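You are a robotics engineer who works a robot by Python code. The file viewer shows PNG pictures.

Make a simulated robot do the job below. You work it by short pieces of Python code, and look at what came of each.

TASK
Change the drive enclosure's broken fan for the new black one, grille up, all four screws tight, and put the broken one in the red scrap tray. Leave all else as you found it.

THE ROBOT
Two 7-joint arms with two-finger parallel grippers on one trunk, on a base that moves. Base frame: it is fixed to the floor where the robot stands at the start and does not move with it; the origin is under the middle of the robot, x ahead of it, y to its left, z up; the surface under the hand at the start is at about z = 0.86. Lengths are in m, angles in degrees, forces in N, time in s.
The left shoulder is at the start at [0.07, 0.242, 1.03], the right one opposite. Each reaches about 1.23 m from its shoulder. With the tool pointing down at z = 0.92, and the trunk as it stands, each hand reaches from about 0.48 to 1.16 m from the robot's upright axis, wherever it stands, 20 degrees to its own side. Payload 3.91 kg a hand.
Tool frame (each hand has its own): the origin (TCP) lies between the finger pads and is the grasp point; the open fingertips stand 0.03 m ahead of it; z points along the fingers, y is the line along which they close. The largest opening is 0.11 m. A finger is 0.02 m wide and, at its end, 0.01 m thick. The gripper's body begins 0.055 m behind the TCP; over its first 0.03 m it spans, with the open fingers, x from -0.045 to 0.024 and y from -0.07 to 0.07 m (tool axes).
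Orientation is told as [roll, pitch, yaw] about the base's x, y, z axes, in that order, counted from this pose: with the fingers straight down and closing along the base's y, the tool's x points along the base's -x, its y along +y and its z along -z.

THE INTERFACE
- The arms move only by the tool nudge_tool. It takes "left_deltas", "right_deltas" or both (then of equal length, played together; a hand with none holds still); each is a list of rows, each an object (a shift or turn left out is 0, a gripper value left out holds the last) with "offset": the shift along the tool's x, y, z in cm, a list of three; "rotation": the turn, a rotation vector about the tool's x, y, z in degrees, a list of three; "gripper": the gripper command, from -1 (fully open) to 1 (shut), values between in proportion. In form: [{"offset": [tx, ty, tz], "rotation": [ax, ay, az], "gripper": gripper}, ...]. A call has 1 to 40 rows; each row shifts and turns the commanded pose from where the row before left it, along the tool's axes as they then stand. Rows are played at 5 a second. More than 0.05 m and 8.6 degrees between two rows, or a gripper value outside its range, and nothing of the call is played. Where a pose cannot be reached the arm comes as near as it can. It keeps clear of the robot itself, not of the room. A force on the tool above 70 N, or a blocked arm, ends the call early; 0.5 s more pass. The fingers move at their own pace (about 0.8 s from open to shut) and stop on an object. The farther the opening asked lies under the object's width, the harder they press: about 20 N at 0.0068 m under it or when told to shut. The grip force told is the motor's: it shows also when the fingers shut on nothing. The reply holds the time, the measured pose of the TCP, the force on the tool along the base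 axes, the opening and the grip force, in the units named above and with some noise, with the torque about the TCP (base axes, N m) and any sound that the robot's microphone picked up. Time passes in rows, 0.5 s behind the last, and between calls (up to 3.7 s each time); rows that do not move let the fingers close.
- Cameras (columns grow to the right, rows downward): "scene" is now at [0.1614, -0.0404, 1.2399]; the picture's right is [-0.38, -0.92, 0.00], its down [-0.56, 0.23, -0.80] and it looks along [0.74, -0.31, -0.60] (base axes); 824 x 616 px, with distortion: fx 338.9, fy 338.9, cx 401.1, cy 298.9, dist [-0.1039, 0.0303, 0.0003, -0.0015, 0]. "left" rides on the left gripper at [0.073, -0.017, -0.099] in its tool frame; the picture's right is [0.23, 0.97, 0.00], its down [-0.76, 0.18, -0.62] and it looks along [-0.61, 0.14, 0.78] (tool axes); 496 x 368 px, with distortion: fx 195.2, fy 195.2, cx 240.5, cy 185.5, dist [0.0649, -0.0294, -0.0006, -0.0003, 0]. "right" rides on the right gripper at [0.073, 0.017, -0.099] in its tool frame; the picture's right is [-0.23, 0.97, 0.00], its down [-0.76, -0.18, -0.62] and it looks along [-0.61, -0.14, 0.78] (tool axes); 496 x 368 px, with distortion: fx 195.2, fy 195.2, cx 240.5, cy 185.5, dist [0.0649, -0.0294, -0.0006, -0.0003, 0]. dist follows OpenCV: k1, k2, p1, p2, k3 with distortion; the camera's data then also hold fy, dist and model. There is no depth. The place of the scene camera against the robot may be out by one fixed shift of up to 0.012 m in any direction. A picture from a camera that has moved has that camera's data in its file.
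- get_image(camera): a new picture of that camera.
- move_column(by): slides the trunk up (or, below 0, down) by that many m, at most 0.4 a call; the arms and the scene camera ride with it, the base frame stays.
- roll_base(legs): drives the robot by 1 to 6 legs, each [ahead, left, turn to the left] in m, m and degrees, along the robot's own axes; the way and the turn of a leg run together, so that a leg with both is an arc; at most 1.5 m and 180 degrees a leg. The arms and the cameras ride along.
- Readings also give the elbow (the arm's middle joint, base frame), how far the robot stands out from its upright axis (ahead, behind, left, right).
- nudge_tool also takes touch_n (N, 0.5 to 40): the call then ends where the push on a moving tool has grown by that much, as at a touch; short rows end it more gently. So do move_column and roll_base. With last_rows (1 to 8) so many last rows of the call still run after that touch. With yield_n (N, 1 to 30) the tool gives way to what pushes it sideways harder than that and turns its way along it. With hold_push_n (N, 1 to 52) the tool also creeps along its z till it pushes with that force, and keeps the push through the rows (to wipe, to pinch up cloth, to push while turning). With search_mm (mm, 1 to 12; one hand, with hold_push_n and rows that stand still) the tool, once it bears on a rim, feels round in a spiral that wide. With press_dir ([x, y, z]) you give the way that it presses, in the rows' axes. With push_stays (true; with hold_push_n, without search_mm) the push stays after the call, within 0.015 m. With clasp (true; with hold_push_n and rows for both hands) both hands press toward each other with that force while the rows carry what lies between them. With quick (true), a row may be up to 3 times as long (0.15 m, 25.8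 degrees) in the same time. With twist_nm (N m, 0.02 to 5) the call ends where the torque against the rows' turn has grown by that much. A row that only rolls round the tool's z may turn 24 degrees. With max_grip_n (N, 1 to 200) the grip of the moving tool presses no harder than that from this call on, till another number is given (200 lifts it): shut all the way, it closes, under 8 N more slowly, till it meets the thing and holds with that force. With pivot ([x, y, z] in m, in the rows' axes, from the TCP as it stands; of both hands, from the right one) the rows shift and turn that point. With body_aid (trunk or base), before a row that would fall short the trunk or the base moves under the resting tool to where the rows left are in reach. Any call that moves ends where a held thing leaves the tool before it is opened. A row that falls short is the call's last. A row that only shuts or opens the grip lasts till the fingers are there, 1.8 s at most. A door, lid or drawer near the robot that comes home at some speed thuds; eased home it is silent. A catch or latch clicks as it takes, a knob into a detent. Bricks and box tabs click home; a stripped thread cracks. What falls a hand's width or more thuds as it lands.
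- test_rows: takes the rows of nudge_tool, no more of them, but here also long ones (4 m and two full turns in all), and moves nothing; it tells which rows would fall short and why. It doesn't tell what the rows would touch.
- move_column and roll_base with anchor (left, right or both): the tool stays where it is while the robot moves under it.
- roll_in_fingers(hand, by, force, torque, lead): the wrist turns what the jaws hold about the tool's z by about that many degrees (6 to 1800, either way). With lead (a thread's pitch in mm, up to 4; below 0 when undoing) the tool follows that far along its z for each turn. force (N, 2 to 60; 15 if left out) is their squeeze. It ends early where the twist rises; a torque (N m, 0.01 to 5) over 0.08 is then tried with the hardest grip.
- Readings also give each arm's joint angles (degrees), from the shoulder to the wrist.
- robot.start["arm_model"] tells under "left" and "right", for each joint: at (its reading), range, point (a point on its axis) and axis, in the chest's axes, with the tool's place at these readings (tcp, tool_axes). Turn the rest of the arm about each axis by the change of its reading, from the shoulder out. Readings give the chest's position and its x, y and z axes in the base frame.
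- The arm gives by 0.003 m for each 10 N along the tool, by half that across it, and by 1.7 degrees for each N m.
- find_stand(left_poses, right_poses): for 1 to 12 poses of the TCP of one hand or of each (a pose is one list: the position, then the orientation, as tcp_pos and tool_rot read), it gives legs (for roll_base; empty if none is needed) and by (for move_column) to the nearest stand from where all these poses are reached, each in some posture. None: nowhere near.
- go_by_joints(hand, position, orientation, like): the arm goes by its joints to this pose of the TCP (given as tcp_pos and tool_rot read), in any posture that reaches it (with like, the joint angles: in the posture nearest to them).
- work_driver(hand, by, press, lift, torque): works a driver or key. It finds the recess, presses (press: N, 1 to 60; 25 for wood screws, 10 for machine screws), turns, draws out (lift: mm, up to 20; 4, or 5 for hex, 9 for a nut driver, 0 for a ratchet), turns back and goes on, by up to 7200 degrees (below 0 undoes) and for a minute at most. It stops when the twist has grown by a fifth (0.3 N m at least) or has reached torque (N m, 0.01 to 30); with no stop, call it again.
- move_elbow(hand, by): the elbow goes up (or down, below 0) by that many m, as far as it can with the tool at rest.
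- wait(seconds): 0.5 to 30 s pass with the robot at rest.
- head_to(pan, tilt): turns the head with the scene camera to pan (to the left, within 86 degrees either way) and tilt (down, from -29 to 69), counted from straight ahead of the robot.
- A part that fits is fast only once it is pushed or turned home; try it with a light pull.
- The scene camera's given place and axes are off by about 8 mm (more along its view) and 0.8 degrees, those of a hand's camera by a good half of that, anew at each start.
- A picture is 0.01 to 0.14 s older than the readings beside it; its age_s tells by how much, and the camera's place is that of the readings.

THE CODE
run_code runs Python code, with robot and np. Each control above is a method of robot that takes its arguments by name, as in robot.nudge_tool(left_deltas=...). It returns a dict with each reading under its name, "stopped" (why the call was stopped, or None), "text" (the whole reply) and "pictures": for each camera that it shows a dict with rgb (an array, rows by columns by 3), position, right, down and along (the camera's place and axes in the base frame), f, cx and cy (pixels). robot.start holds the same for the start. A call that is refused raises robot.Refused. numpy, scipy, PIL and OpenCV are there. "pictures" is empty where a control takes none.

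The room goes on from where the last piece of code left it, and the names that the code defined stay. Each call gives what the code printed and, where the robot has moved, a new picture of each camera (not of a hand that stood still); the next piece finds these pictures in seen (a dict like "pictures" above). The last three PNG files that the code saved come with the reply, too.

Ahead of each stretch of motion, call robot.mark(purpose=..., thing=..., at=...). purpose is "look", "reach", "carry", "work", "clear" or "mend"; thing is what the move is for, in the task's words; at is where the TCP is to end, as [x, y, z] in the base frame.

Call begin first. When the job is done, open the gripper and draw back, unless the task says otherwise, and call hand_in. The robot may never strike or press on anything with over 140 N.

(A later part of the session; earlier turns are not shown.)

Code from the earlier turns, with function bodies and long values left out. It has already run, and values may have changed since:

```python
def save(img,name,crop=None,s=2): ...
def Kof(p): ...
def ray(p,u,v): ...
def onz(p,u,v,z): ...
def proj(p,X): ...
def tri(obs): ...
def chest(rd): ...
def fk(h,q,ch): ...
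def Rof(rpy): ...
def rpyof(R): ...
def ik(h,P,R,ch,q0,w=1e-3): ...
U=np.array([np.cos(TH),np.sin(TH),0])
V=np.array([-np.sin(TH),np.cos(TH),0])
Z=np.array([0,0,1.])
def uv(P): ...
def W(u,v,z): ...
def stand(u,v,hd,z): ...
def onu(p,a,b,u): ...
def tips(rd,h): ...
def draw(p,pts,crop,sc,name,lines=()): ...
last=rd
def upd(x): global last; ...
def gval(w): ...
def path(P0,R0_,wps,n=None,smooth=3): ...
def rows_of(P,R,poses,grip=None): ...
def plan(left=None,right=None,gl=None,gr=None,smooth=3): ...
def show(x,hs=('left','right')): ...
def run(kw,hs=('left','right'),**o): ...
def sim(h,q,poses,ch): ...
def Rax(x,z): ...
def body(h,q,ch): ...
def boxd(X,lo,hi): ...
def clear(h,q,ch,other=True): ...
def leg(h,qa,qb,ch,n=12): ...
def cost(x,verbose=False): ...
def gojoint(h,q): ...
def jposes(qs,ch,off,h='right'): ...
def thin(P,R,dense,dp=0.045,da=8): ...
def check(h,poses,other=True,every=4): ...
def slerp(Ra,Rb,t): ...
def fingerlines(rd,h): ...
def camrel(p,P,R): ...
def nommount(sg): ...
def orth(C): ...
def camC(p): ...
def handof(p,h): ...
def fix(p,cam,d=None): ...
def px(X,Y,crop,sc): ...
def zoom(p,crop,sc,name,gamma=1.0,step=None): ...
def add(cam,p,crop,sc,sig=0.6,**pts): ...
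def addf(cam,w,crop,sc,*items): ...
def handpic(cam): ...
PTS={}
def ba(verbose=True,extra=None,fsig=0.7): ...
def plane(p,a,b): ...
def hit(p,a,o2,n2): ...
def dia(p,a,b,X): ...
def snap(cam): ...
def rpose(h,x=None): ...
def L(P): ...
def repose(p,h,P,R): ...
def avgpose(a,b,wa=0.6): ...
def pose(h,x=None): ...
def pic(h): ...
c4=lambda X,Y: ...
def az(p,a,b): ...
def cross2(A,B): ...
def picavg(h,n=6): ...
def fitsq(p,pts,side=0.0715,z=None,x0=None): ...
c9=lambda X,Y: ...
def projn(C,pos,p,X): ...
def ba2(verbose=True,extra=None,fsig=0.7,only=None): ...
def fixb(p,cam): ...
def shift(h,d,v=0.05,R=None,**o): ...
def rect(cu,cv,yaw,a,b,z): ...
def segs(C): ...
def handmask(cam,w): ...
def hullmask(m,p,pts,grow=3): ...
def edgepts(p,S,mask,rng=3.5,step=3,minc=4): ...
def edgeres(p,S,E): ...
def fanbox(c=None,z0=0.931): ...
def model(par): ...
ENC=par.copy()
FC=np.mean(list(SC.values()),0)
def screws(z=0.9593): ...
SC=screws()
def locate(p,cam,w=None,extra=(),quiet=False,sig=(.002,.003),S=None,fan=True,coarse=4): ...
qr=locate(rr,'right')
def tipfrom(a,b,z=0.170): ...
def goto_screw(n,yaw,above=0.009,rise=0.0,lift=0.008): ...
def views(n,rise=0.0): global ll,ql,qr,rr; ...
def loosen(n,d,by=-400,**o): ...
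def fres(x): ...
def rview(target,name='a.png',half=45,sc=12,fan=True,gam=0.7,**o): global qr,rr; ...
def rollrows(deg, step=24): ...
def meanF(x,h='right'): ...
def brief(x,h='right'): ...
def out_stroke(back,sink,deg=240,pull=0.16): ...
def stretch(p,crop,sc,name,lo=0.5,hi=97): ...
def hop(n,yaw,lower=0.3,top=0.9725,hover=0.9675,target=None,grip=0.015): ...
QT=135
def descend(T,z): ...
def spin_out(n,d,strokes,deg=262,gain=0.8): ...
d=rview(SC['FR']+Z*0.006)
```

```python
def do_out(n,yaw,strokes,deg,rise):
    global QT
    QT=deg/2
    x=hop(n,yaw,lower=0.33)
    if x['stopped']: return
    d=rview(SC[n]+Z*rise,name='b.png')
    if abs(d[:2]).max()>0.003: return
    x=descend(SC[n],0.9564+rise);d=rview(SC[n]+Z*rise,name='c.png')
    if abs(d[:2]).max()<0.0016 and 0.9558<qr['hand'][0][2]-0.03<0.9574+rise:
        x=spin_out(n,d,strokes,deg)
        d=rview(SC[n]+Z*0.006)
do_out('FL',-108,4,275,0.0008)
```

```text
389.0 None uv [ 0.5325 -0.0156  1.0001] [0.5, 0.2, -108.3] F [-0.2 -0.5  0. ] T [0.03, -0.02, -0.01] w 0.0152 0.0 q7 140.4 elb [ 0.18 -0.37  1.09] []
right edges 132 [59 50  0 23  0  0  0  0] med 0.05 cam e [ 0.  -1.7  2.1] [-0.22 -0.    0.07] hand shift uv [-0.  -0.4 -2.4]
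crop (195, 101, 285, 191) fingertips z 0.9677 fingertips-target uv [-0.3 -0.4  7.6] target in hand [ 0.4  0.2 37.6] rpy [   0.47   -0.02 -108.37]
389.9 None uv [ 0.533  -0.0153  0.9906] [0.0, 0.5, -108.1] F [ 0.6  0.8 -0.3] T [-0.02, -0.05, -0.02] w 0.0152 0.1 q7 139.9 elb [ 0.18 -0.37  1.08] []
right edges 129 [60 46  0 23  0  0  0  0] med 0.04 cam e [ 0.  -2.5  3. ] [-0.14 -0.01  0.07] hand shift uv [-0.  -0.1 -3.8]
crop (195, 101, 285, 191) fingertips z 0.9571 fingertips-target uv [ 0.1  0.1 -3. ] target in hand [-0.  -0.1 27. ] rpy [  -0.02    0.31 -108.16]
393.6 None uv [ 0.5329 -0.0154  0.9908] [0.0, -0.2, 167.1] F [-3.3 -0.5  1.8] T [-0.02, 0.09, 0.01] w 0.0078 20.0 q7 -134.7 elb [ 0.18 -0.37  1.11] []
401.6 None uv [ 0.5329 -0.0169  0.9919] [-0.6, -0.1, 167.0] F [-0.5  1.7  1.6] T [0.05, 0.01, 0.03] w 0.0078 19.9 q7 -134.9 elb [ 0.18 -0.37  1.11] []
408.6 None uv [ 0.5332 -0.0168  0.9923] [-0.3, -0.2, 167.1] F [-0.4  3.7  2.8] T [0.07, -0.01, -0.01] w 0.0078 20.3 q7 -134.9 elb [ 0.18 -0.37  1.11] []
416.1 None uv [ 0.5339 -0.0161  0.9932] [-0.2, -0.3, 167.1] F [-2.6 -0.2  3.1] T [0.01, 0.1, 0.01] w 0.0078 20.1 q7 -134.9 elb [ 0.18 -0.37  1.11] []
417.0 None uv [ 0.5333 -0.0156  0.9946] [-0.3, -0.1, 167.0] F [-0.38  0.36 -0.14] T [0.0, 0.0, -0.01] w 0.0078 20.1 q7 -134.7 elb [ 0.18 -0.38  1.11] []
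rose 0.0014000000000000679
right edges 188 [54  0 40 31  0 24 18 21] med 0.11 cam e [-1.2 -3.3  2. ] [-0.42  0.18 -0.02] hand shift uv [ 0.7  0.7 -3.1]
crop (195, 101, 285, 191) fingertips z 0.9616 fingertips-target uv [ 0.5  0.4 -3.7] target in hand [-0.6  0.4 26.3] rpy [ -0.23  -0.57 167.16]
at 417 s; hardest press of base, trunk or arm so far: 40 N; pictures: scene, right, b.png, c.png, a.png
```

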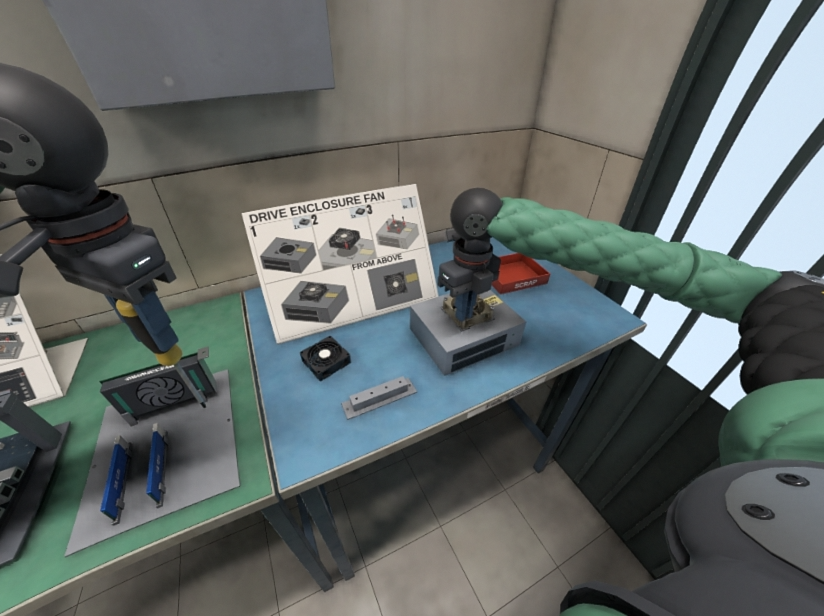

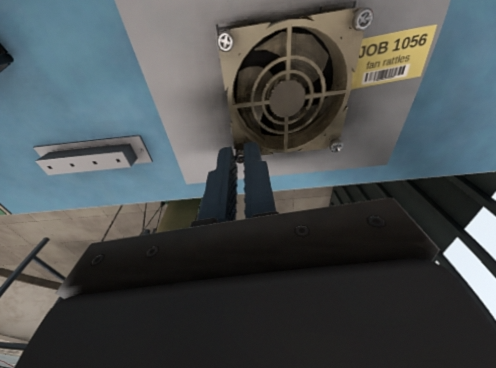

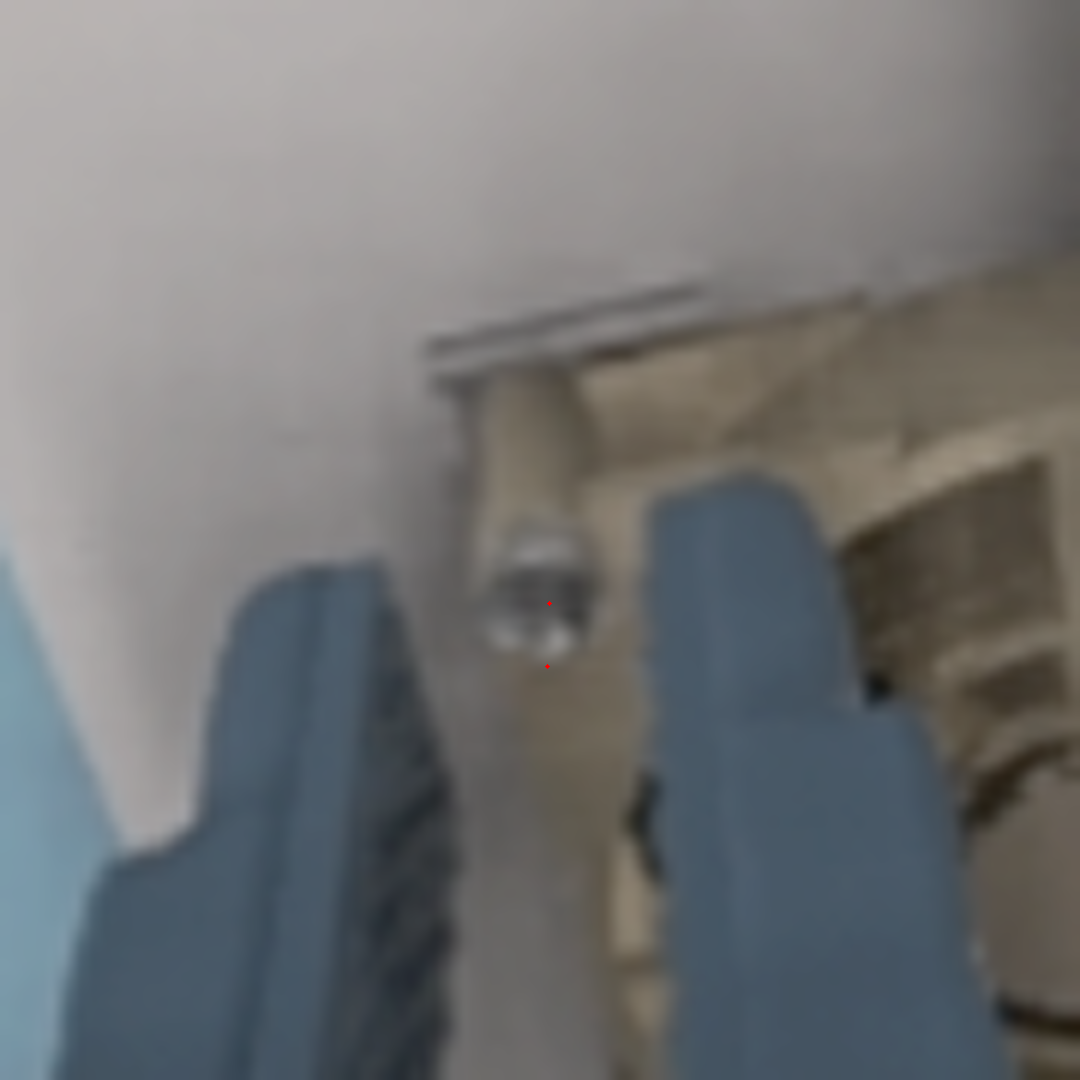

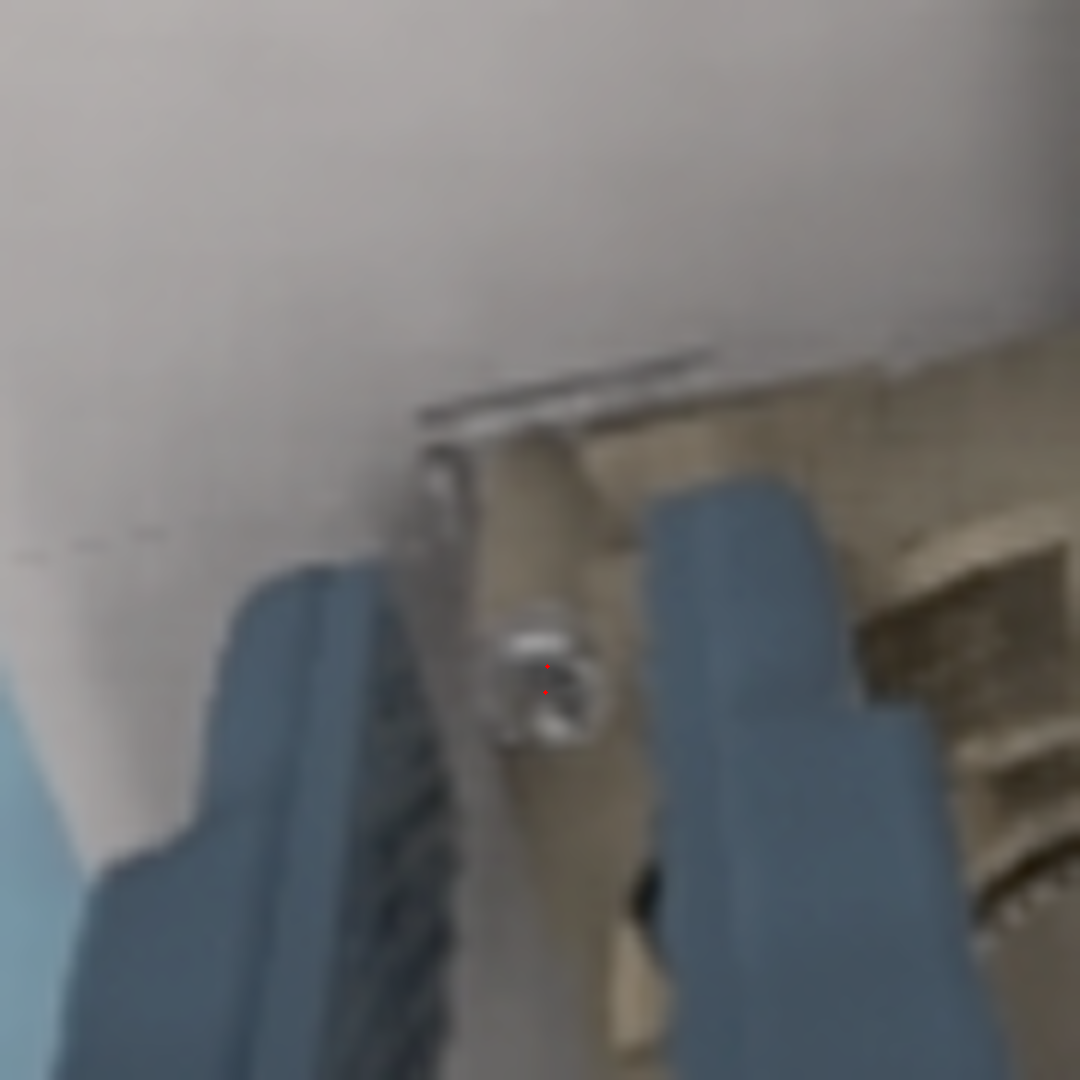

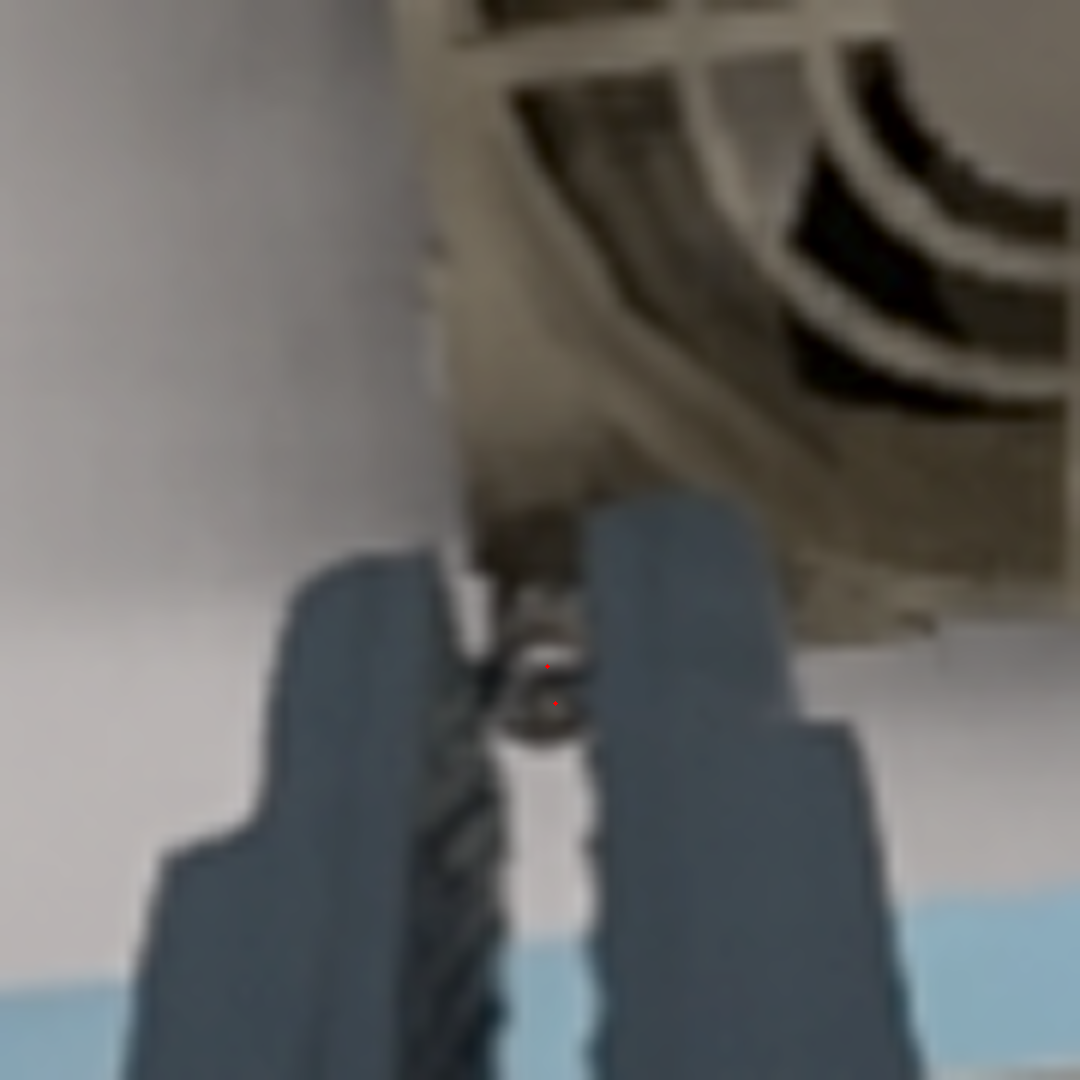

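```python
def do_out(n,yaw,strokes,deg,rise,lower=0.33):
    global QT
    QT=deg/2
    x=hop(n,yaw,lower=lower)
    if x['stopped']: return
    d=rview(SC[n]+Z*rise,name='b.png')
    if abs(d[:2]).max()>0.003: return
    x=descend(SC[n],0.9564+rise);d=rview(SC[n]+Z*rise,name='c.png')
    if abs(d[:2]).max()<0.0016 and 0.9558<qr['hand'][0][2]-0.03<0.9574+rise:
        x=spin_out(n,d,strokes,deg)
        d=rview(SC[n]+Z*0.006)
do_out('BL',-118,3,290,0.0012,lower=0.25)
```

```text
421.3 None uv [ 0.6022 -0.017   1.0013] [0.8, 0.3, -118.3] F [-0.1  0.  -0.2] T [0.01, -0.01, 0.0] w 0.0148 0.1 q7 146.6 elb [ 0.24 -0.34  1.07] []
right edges 154 [60 54  0 40  0  0  0  0] med 0.04 cam e [ 0.7 -1.7  1.8] [-0.02 -0.02  0.09] hand shift uv [ 0.7 -0.1 -2.5]
crop (195, 101, 285, 191) fingertips z 0.9691 fingertips-target uv [-0.4 -0.8  8.6] target in hand [ 0.9  0.2 38.6] rpy [   0.84    0.26 -118.36]
422.3 None uv [ 0.6054 -0.0152  0.991 ] [0.0, 0.0, -118.2] F [ 0.9 -1.  -0.1] T [-0.01, 0.01, 0.02] w 0.0148 0.1 q7 146.4 elb [ 0.24 -0.34  1.06] []
right edges 147 [60 49  0 38  0  0  0  0] med 0.04 cam e [-0.1 -1.5  3.3] [-0.04 -0.02  0.09] hand shift uv [-0.5 -0.8 -3.5]
crop (195, 101, 285, 191) fingertips z 0.9574 fingertips-target uv [ 0.2  0.2 -3.1] target in hand [-0.2 -0.2 26.9] rpy [   0.03   -0.04 -118.29]
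425.9 None uv [ 0.6053 -0.0154  0.9915] [0.4, -0.2, 172.1] F [ 0.9 -3.2  2.9] T [-0.06, 0.03, -0.01] w 0.0077 19.9 q7 -143.0 elb [ 0.23 -0.35  1.11] []
433.8 None uv [ 0.604  -0.0157  0.9918] [0.3, -0.3, 172.2] F [ 0.  -4.5  4.3] T [-0.11, 0.01, 0.02] w 0.0082 20.1 q7 -142.9 elb [ 0.23 -0.35  1.12] []
441.7 None uv [ 0.6042 -0.0156  0.9922] [0.3, -0.2, 172.4] F [-1.  -3.4  3.7] T [-0.09, 0.01, 0.04] w 0.0078 20.0 q7 -143.0 elb [ 0.24 -0.35  1.12] []
442.6 None uv [ 0.6042 -0.0157  0.9922] [0.1, -0.1, 172.2] F [ 1.8  -1.2  -7.59] T [-0.08, -0.06, 0.01] w 0.0078 20.6 q7 -142.7 elb [ 0.24 -0.35  1.12] []
rose 0.0
right edges 152 [42 48 29  0  0 14 10  9] med 0.07 cam e [-0.2 -2.6  2.9] [-0.09  0.06  0.19] hand shift uv [ 0.   0.  -3.8]
crop (195, 101, 285, 191) fingertips z 0.958 fingertips-target uv [ 0.1  0.  -7.3] target in hand [-0.2  0.  22.7] rpy [  0.22  -0.23 172.04]
at 443 s; hardest press of base, trunk or arm so far: 40 N; pictures: scene, right, b.png, c.png, a.png
```

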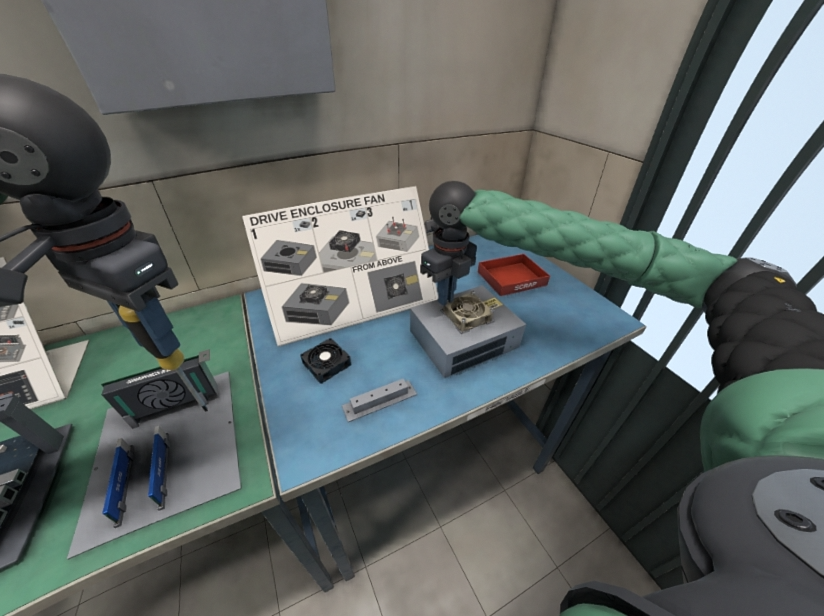

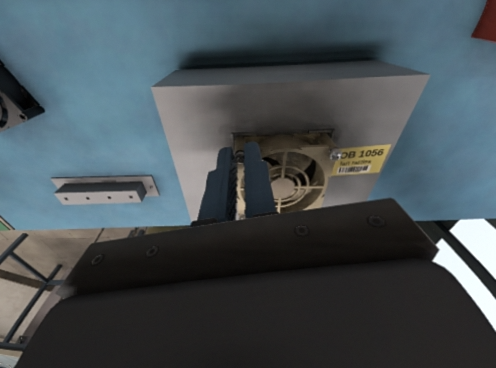

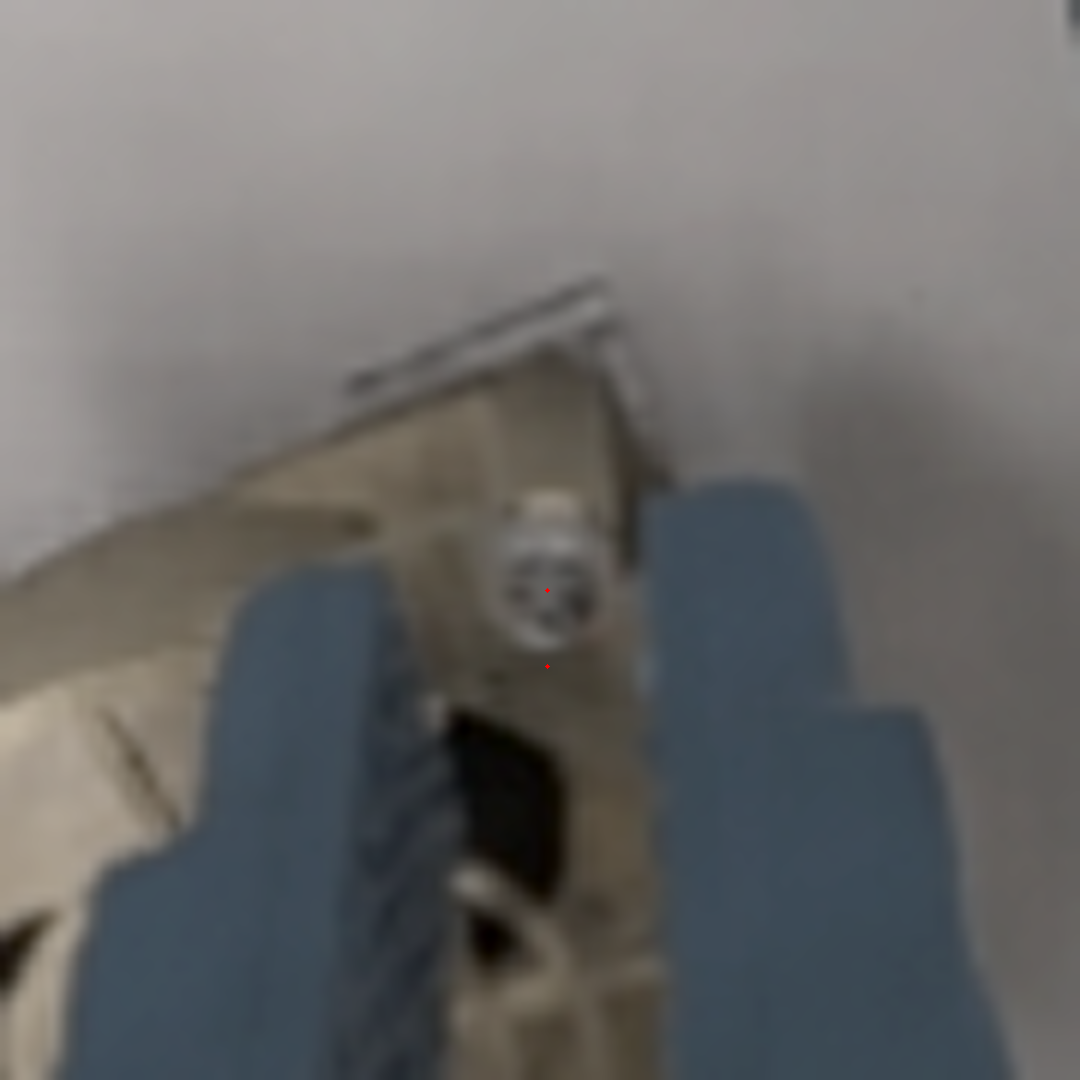

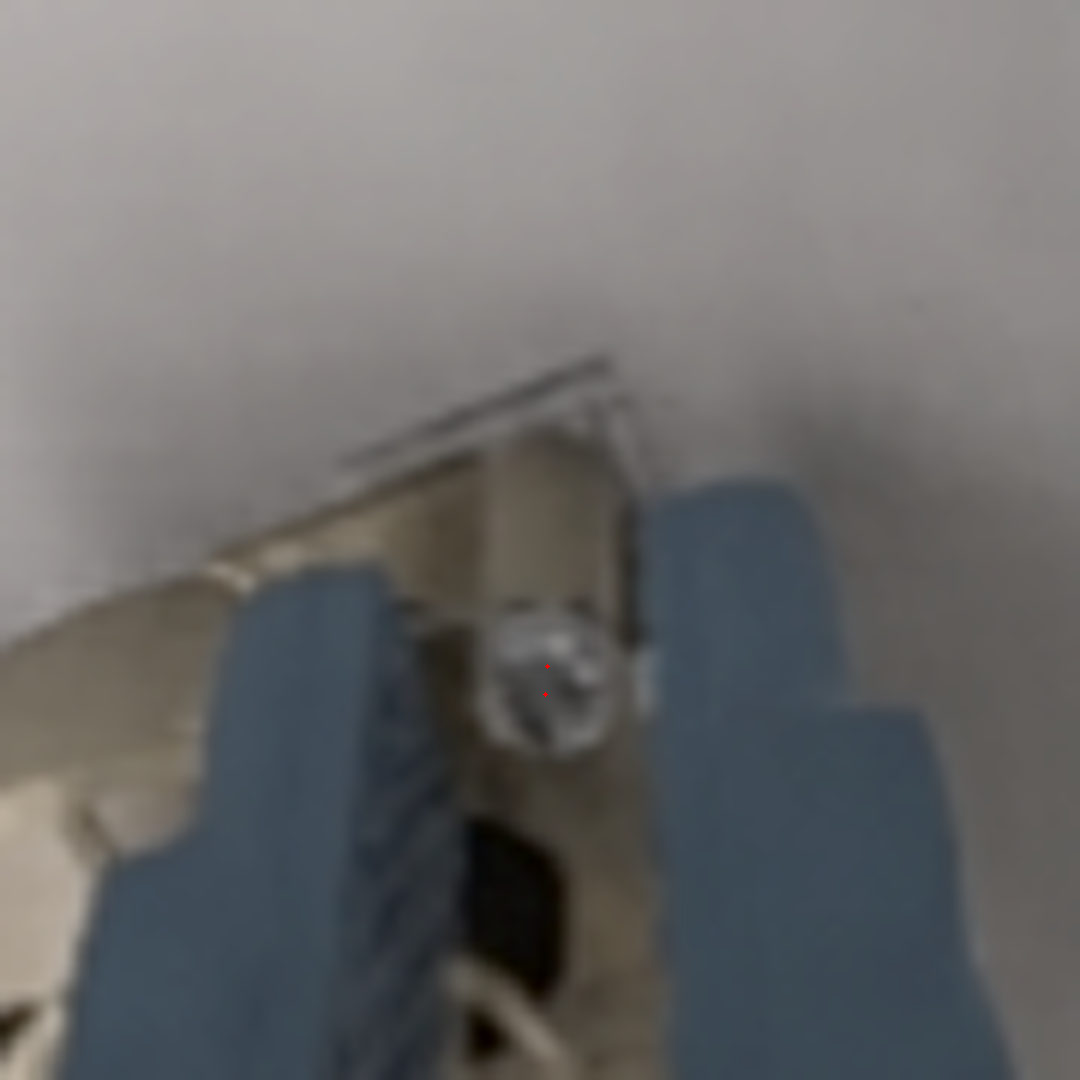

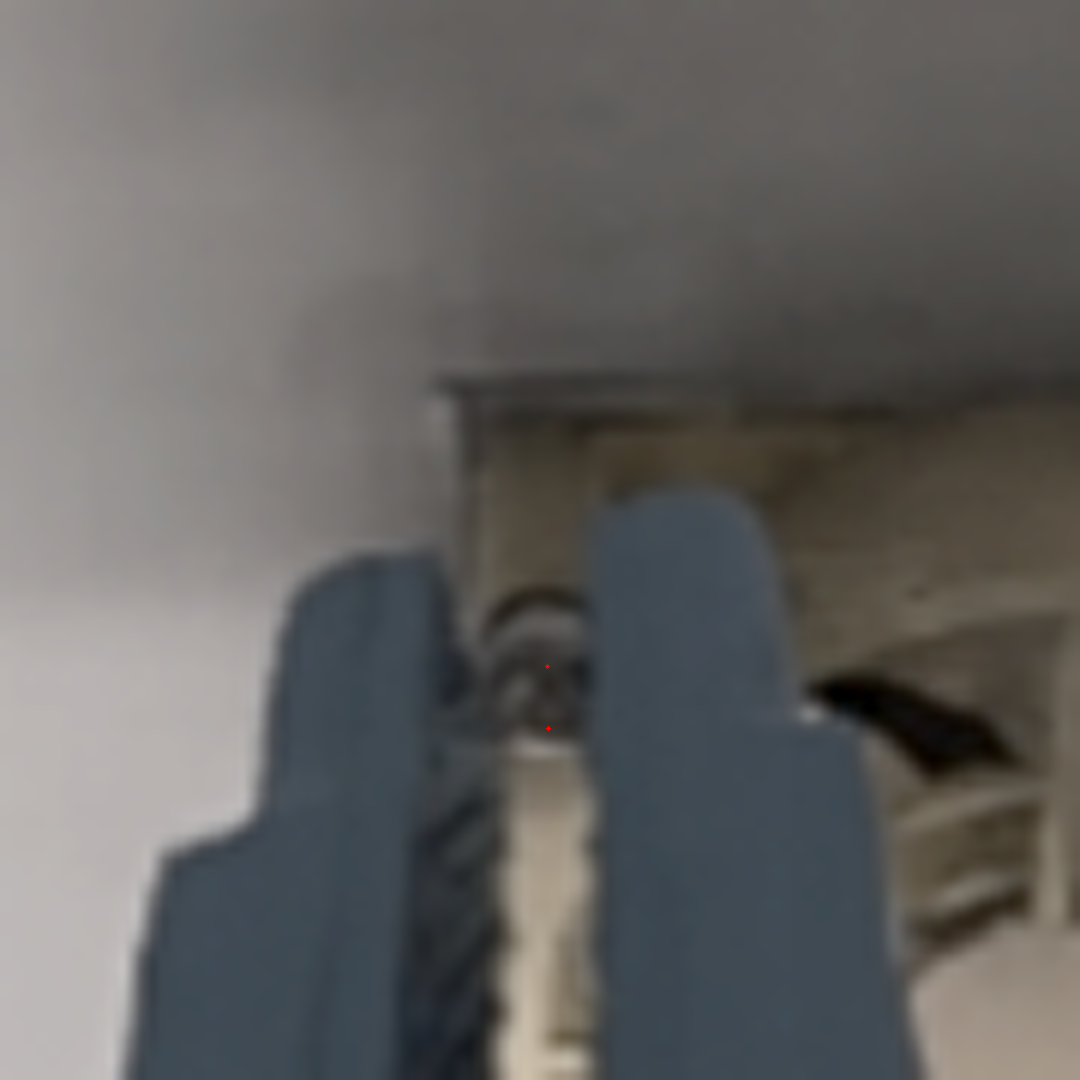

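```python
rows=[{'offset':[0,0,0.22]},{'gripper':gval(0.0145)}]+rollrows(280)+[{'gripper':1}]+rollrows(-280)+[{'offset':[0,0,-0.4]},{},{},{}]
z0=rpose('right')[0][2]
x=upd(robot.nudge_tool(right_deltas=rows));brief(x);print('rose',rpose('right')[0][2]-z0)
d=rview(SC['BL']+Z*0.006)
```

```text
451.0 None uv [ 0.604  -0.0157  0.9959] [0.0, -0.1, 171.9] F [ 0.25 -0.18  0.18] T [0.02, -0.01, 0.04] w 0.0078 20.0 q7 -142.6 elb [ 0.24 -0.35  1.12] []
rose 0.0037000000000000366
right edges 161 [42 53 30  0  0 15 10 11] med 0.07 cam e [-0.5 -2.9  3.2] [-0.09  0.06  0.09] hand shift uv [ 0.1  0.4 -4.2]
crop (195, 101, 285, 191) fingertips z 0.9624 fingertips-target uv [-0.4  0.7 -2.9] target in hand [ 0.3  0.8 27.1] rpy [  0.05  -0.24 171.89]
at 451 s; hardest press of base, trunk or arm so far: 40 N; pictures: scene, right, a.png
```

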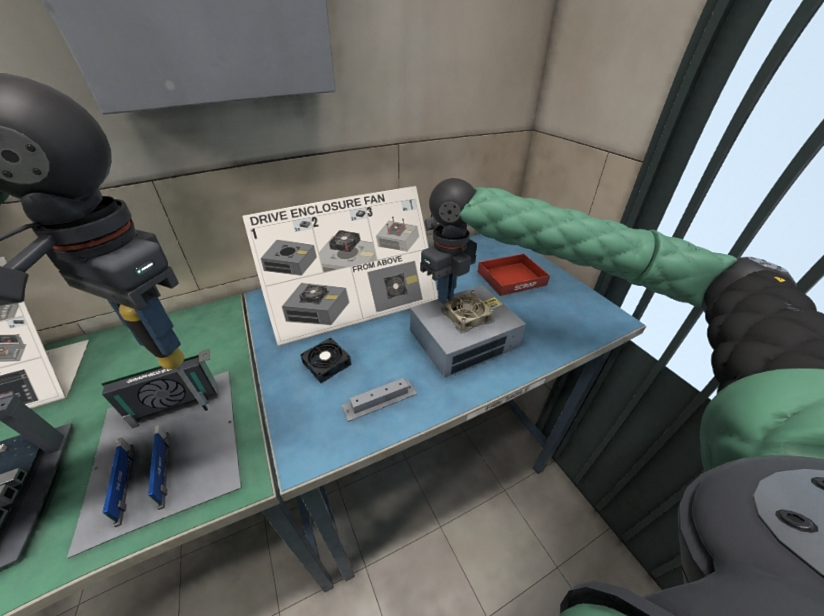

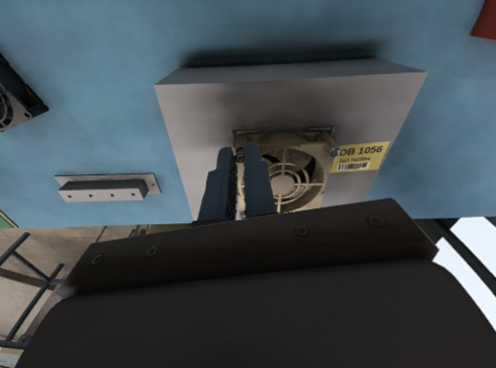

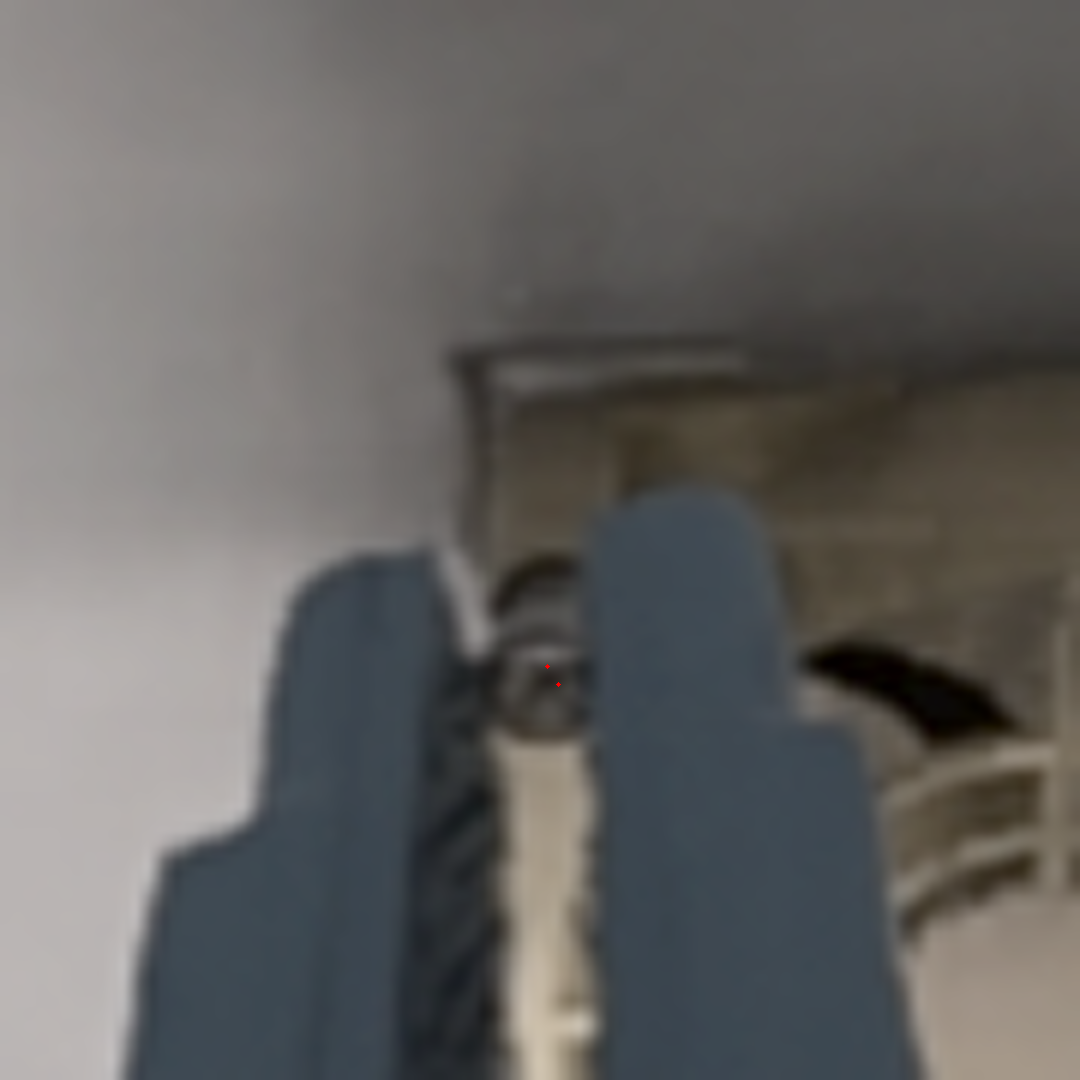

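```python
P,R=qr['hand'];P1=P+R@np.array([0,0,0.003])
YF=180-18.3+np.degrees(ENC[2]);RF=Rof([0,0,YF])
Pg=np.r_[FC[:2],0.938+0.03]
ps=path(P1,R,[(P1+Z*0.016,R,0.06),(np.r_[FC[:2],1.008],RF,0.07),(Pg,RF,0.06)],smooth=2)
rows=[{'offset':[0,0,0.3]},{'gripper':gval(0.016)}]+rows_of(P1,R,ps,{1:gval(0.1)})
print([uv(p).round(3).tolist() for p,_ in ps])
robot.mark(purpose='reach',thing='broken fan',at=L(Pg))
x=upd(robot.nudge_tool(right_deltas=rows));brief(x)
d=rview(np.r_[FC[:2],0.956],half=90,sc=6)
```

```text
[[0.604, -0.015, 0.995], [0.602, -0.018, 1.003], [0.595, -0.025, 1.006], [0.586, -0.034, 1.007], [0.577, -0.043, 1.007], [0.57, -0.049, 1.004], [0.569, -0.051, 0.996], [0.569, -0.051, 0.985], [0.569, -0.051, 0.974], [0.569, -0.051, 0.968]]
454.0 None uv [ 0.5691 -0.0522  0.9732] [0.0, 0.1, 161.3] F [-1.1  0.1  0.3] T [-0.02, -0.01, -0.05] w 0.1005 0.0 q7 -134.5 elb [ 0.18 -0.38  1.13] []
right edges 156 [34 40 34  0  0 27 14  7] med 0.06 cam e [-0.8 -2.7  2.8] [-0.09  0.    0.02] hand shift uv [ 0.4  0.7 -3.7]
crop (150, 56, 330, 236) fingertips z 0.9392 fingertips-target uv [  0.5  -0.  -16.8] target in hand [-0.5 -0.1 13.2] rpy [ -0.09  -0.01 161.28]
at 454 s; hardest press of base, trunk or arm so far: 40 N; pictures: scene, right, a.png
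```

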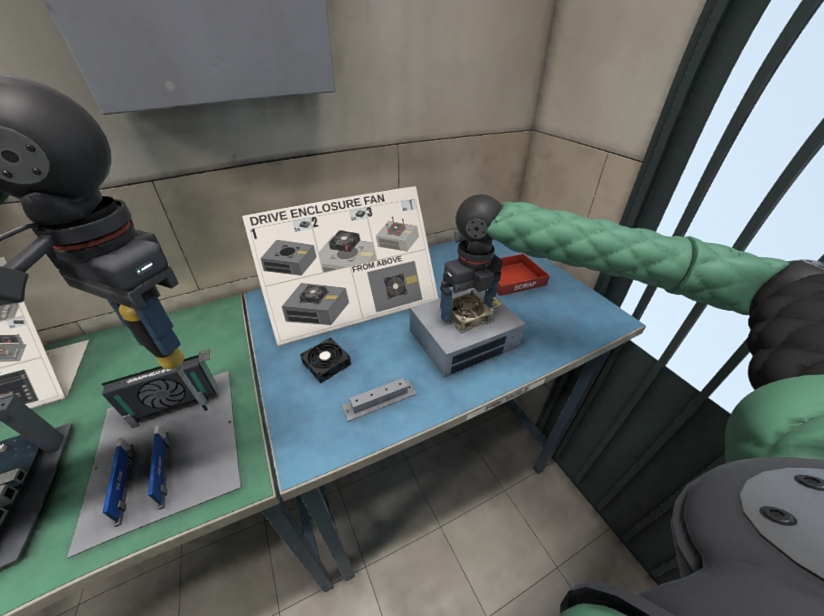

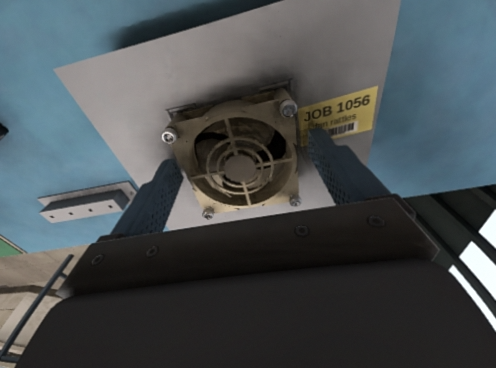

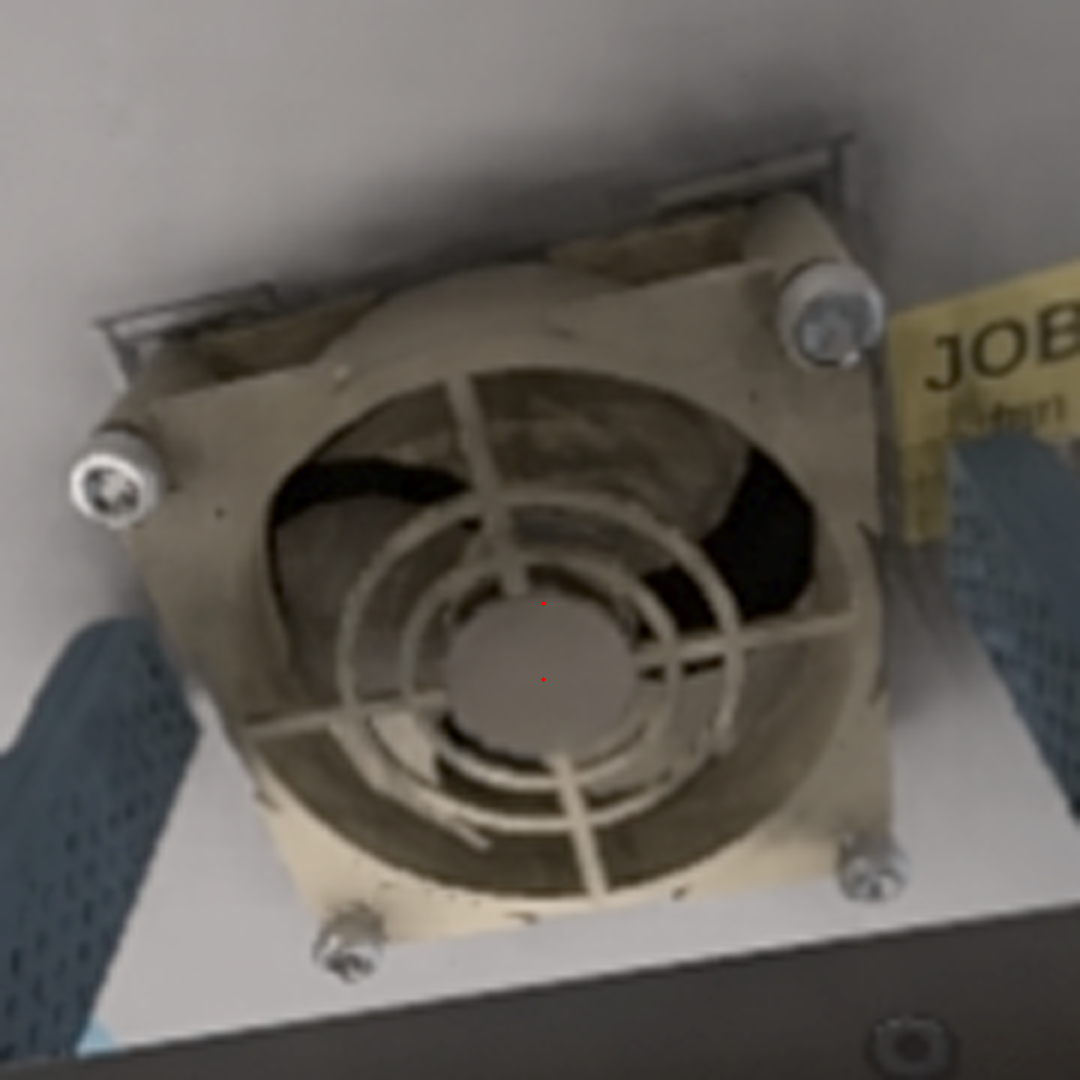

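```python
qOld=qr
robot.mark(purpose='carry',thing='broken fan',at=L(rpose('right')[0]+Z*0.03))
x=upd(robot.nudge_tool(right_deltas=[{'gripper':1}]));brief(x)
x=upd(robot.nudge_tool(right_deltas=[{'offset':[0,0,-a]} for a in(.15,.2,.25,.3,.4,.5,.5,.5)],touch_n=6));brief(x)
d=rview(np.r_[FC[:2],0.984],half=110,sc=5)
```

```text
455.3 None uv [ 0.5688 -0.0515  0.9728] [-0.3, -0.1, 161.2] F [-0.07 -0.33 -0.11] T [-0.05, -0.03, 0.02] w 0.0792 20.2 q7 -134.6 elb [ 0.18 -0.38  1.13] []
457.4 None uv [ 0.5685 -0.0509  1.0003] [-0.3, -0.1, 161.2] F [-0.4 -0.5 -0.9] T [0.0, 0.02, 0.03] w 0.0792 19.3 q7 -134.4 elb [ 0.18 -0.38  1.14] []
right edges 194 [38 42 43 26  0 23 13  9] med 0.07 cam e [-0.3 -2.9  2.1] [-0.05  0.02 -0.  ] hand shift uv [ 0.9  0.1 -3.4]
crop (130, 36, 350, 256) fingertips z 0.9666 fingertips-target uv [  0.6   0.1 -17.4] target in hand [-0.7  0.  12.6] rpy [ -0.3   -0.17 161.28]
at 457 s; hardest press of base, trunk or arm so far: 40 N; pictures: scene, right, a.png
```

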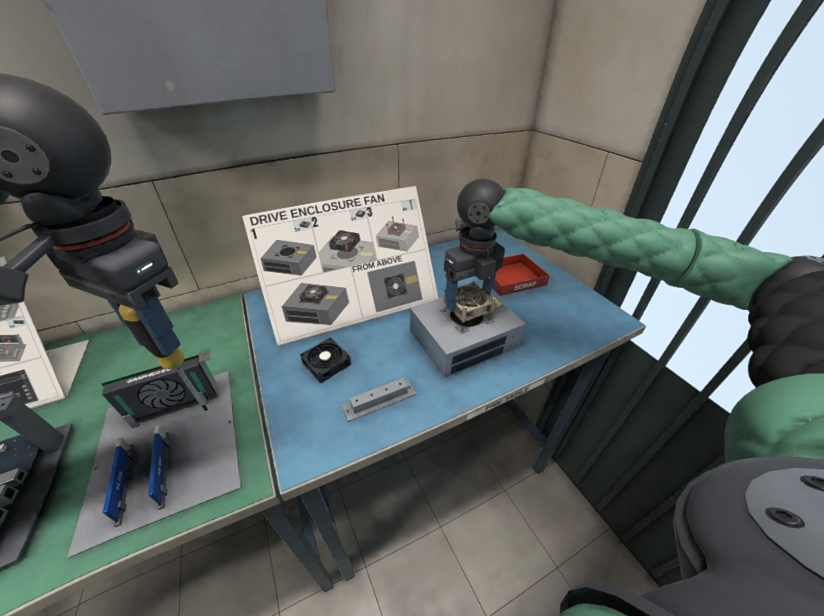

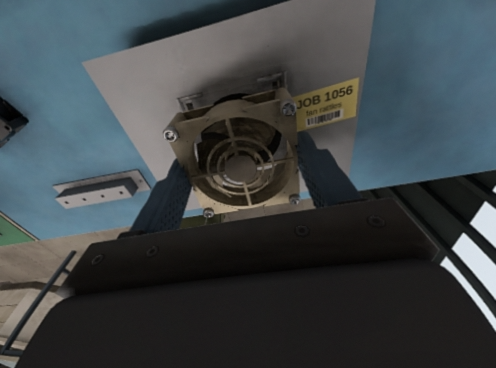

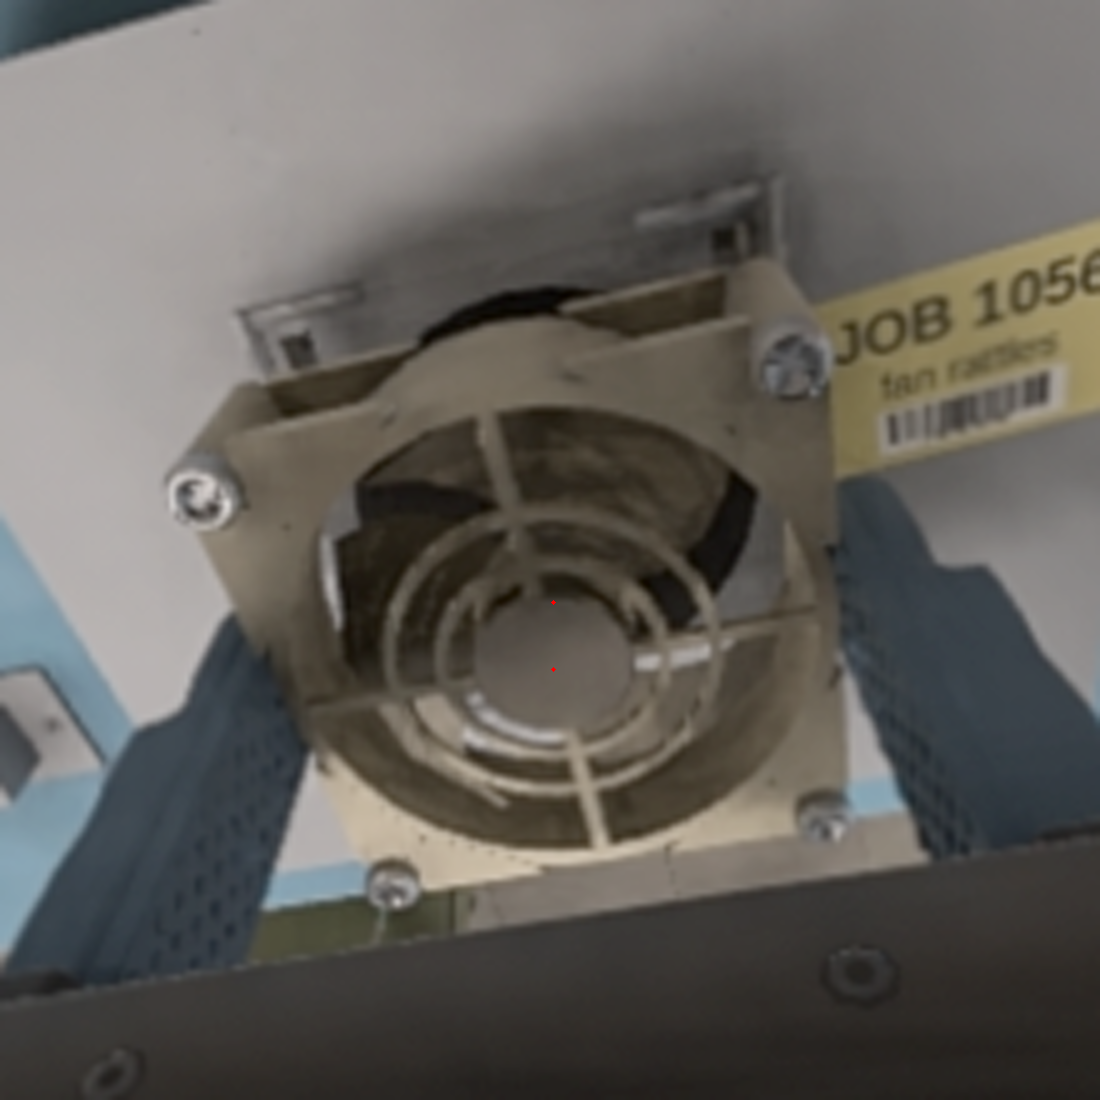

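```python
TC=np.mean([PTS[k] for k in('trBL','trBR','trFL','trFR')],0);e=uv(PTS['trBL']-PTS['trBR']+PTS['trFL']-PTS['trFR']);TY=np.arctan2(e[1],e[0])-np.pi/2
print(uv(TC),np.degrees(TY))
RT=Rof([0,0,180-18.3+np.degrees(TY)])
P,R=qr['hand']
Pt=np.r_[TC[:2],0.945]
ps=path(P,R,[(W(0.69,-0.27,1.0),slerp(R,RT,.8),0.16),(Pt+Z*0.02,RT,0.12),(Pt,RT,0.08)])
check('right',[(p+Z*.003,r_) for p,r_ in ps],other=False)
kw=dict(right_deltas=rows_of(P,R,ps));t=robot.test_rows(**kw)['text'];print(t)
TRAY=np.array([TC@U,TC@V,TY,0.13,0.16])
def traymodel(z=0.891): return segs(rect(*TRAY,z))
if t.startswith('every'):
    robot.mark(purpose='carry',thing='broken fan to the scrap tray',at=L(Pt))
    x=upd(robot.nudge_tool(**kw));brief(x)
    rr=picavg('right');draw(fix(rr,'right'),[],(80,0,420,240),4,'a.png',[[a+(b-a)*t for t in np.linspace(0,1,10)] for a,b in traymodel()])
    ss=picavg('scene');zoom(ss,(400,230,570,380),8,'b.png')
```

```text
[ 0.7175 -0.323   0.8909] -7.410476891333423
clear [0.098 0.179 0.292 0.059 0.003 0.031] maxerr 0.0
    [  56.   74.  -54.  121.   84.  -97. -135.] [ 0.18 -0.38  1.14]
    [  57.   75.  -54.  109.   84.  -97. -146.] [ 0.18 -0.38  1.15]
    [  59.   73.  -54.   93.   81.  -97. -158.] [ 0.2  -0.38  1.14]
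    [  58.   71.  -55.   84.   79.  -94. -163.] [ 0.21 -0.37  1.13]
    [  57.   71.  -55.   83.   79.  -93. -163.] [ 0.21 -0.37  1.13]
every row is in reach
460.7 None uv [ 0.7157 -0.3236  0.95  ] [0.1, 0.1, 154.5] F [ 0.1 -0.2 -1.1] T [-0.04, 0.02, 0.02] w 0.0792 20.7 q7 -163.3 elb [ 0.21 -0.37  1.12] []
at 461 s; hardest press of base, trunk or arm so far: 40 N; pictures: scene, right, a.png, b.png
```

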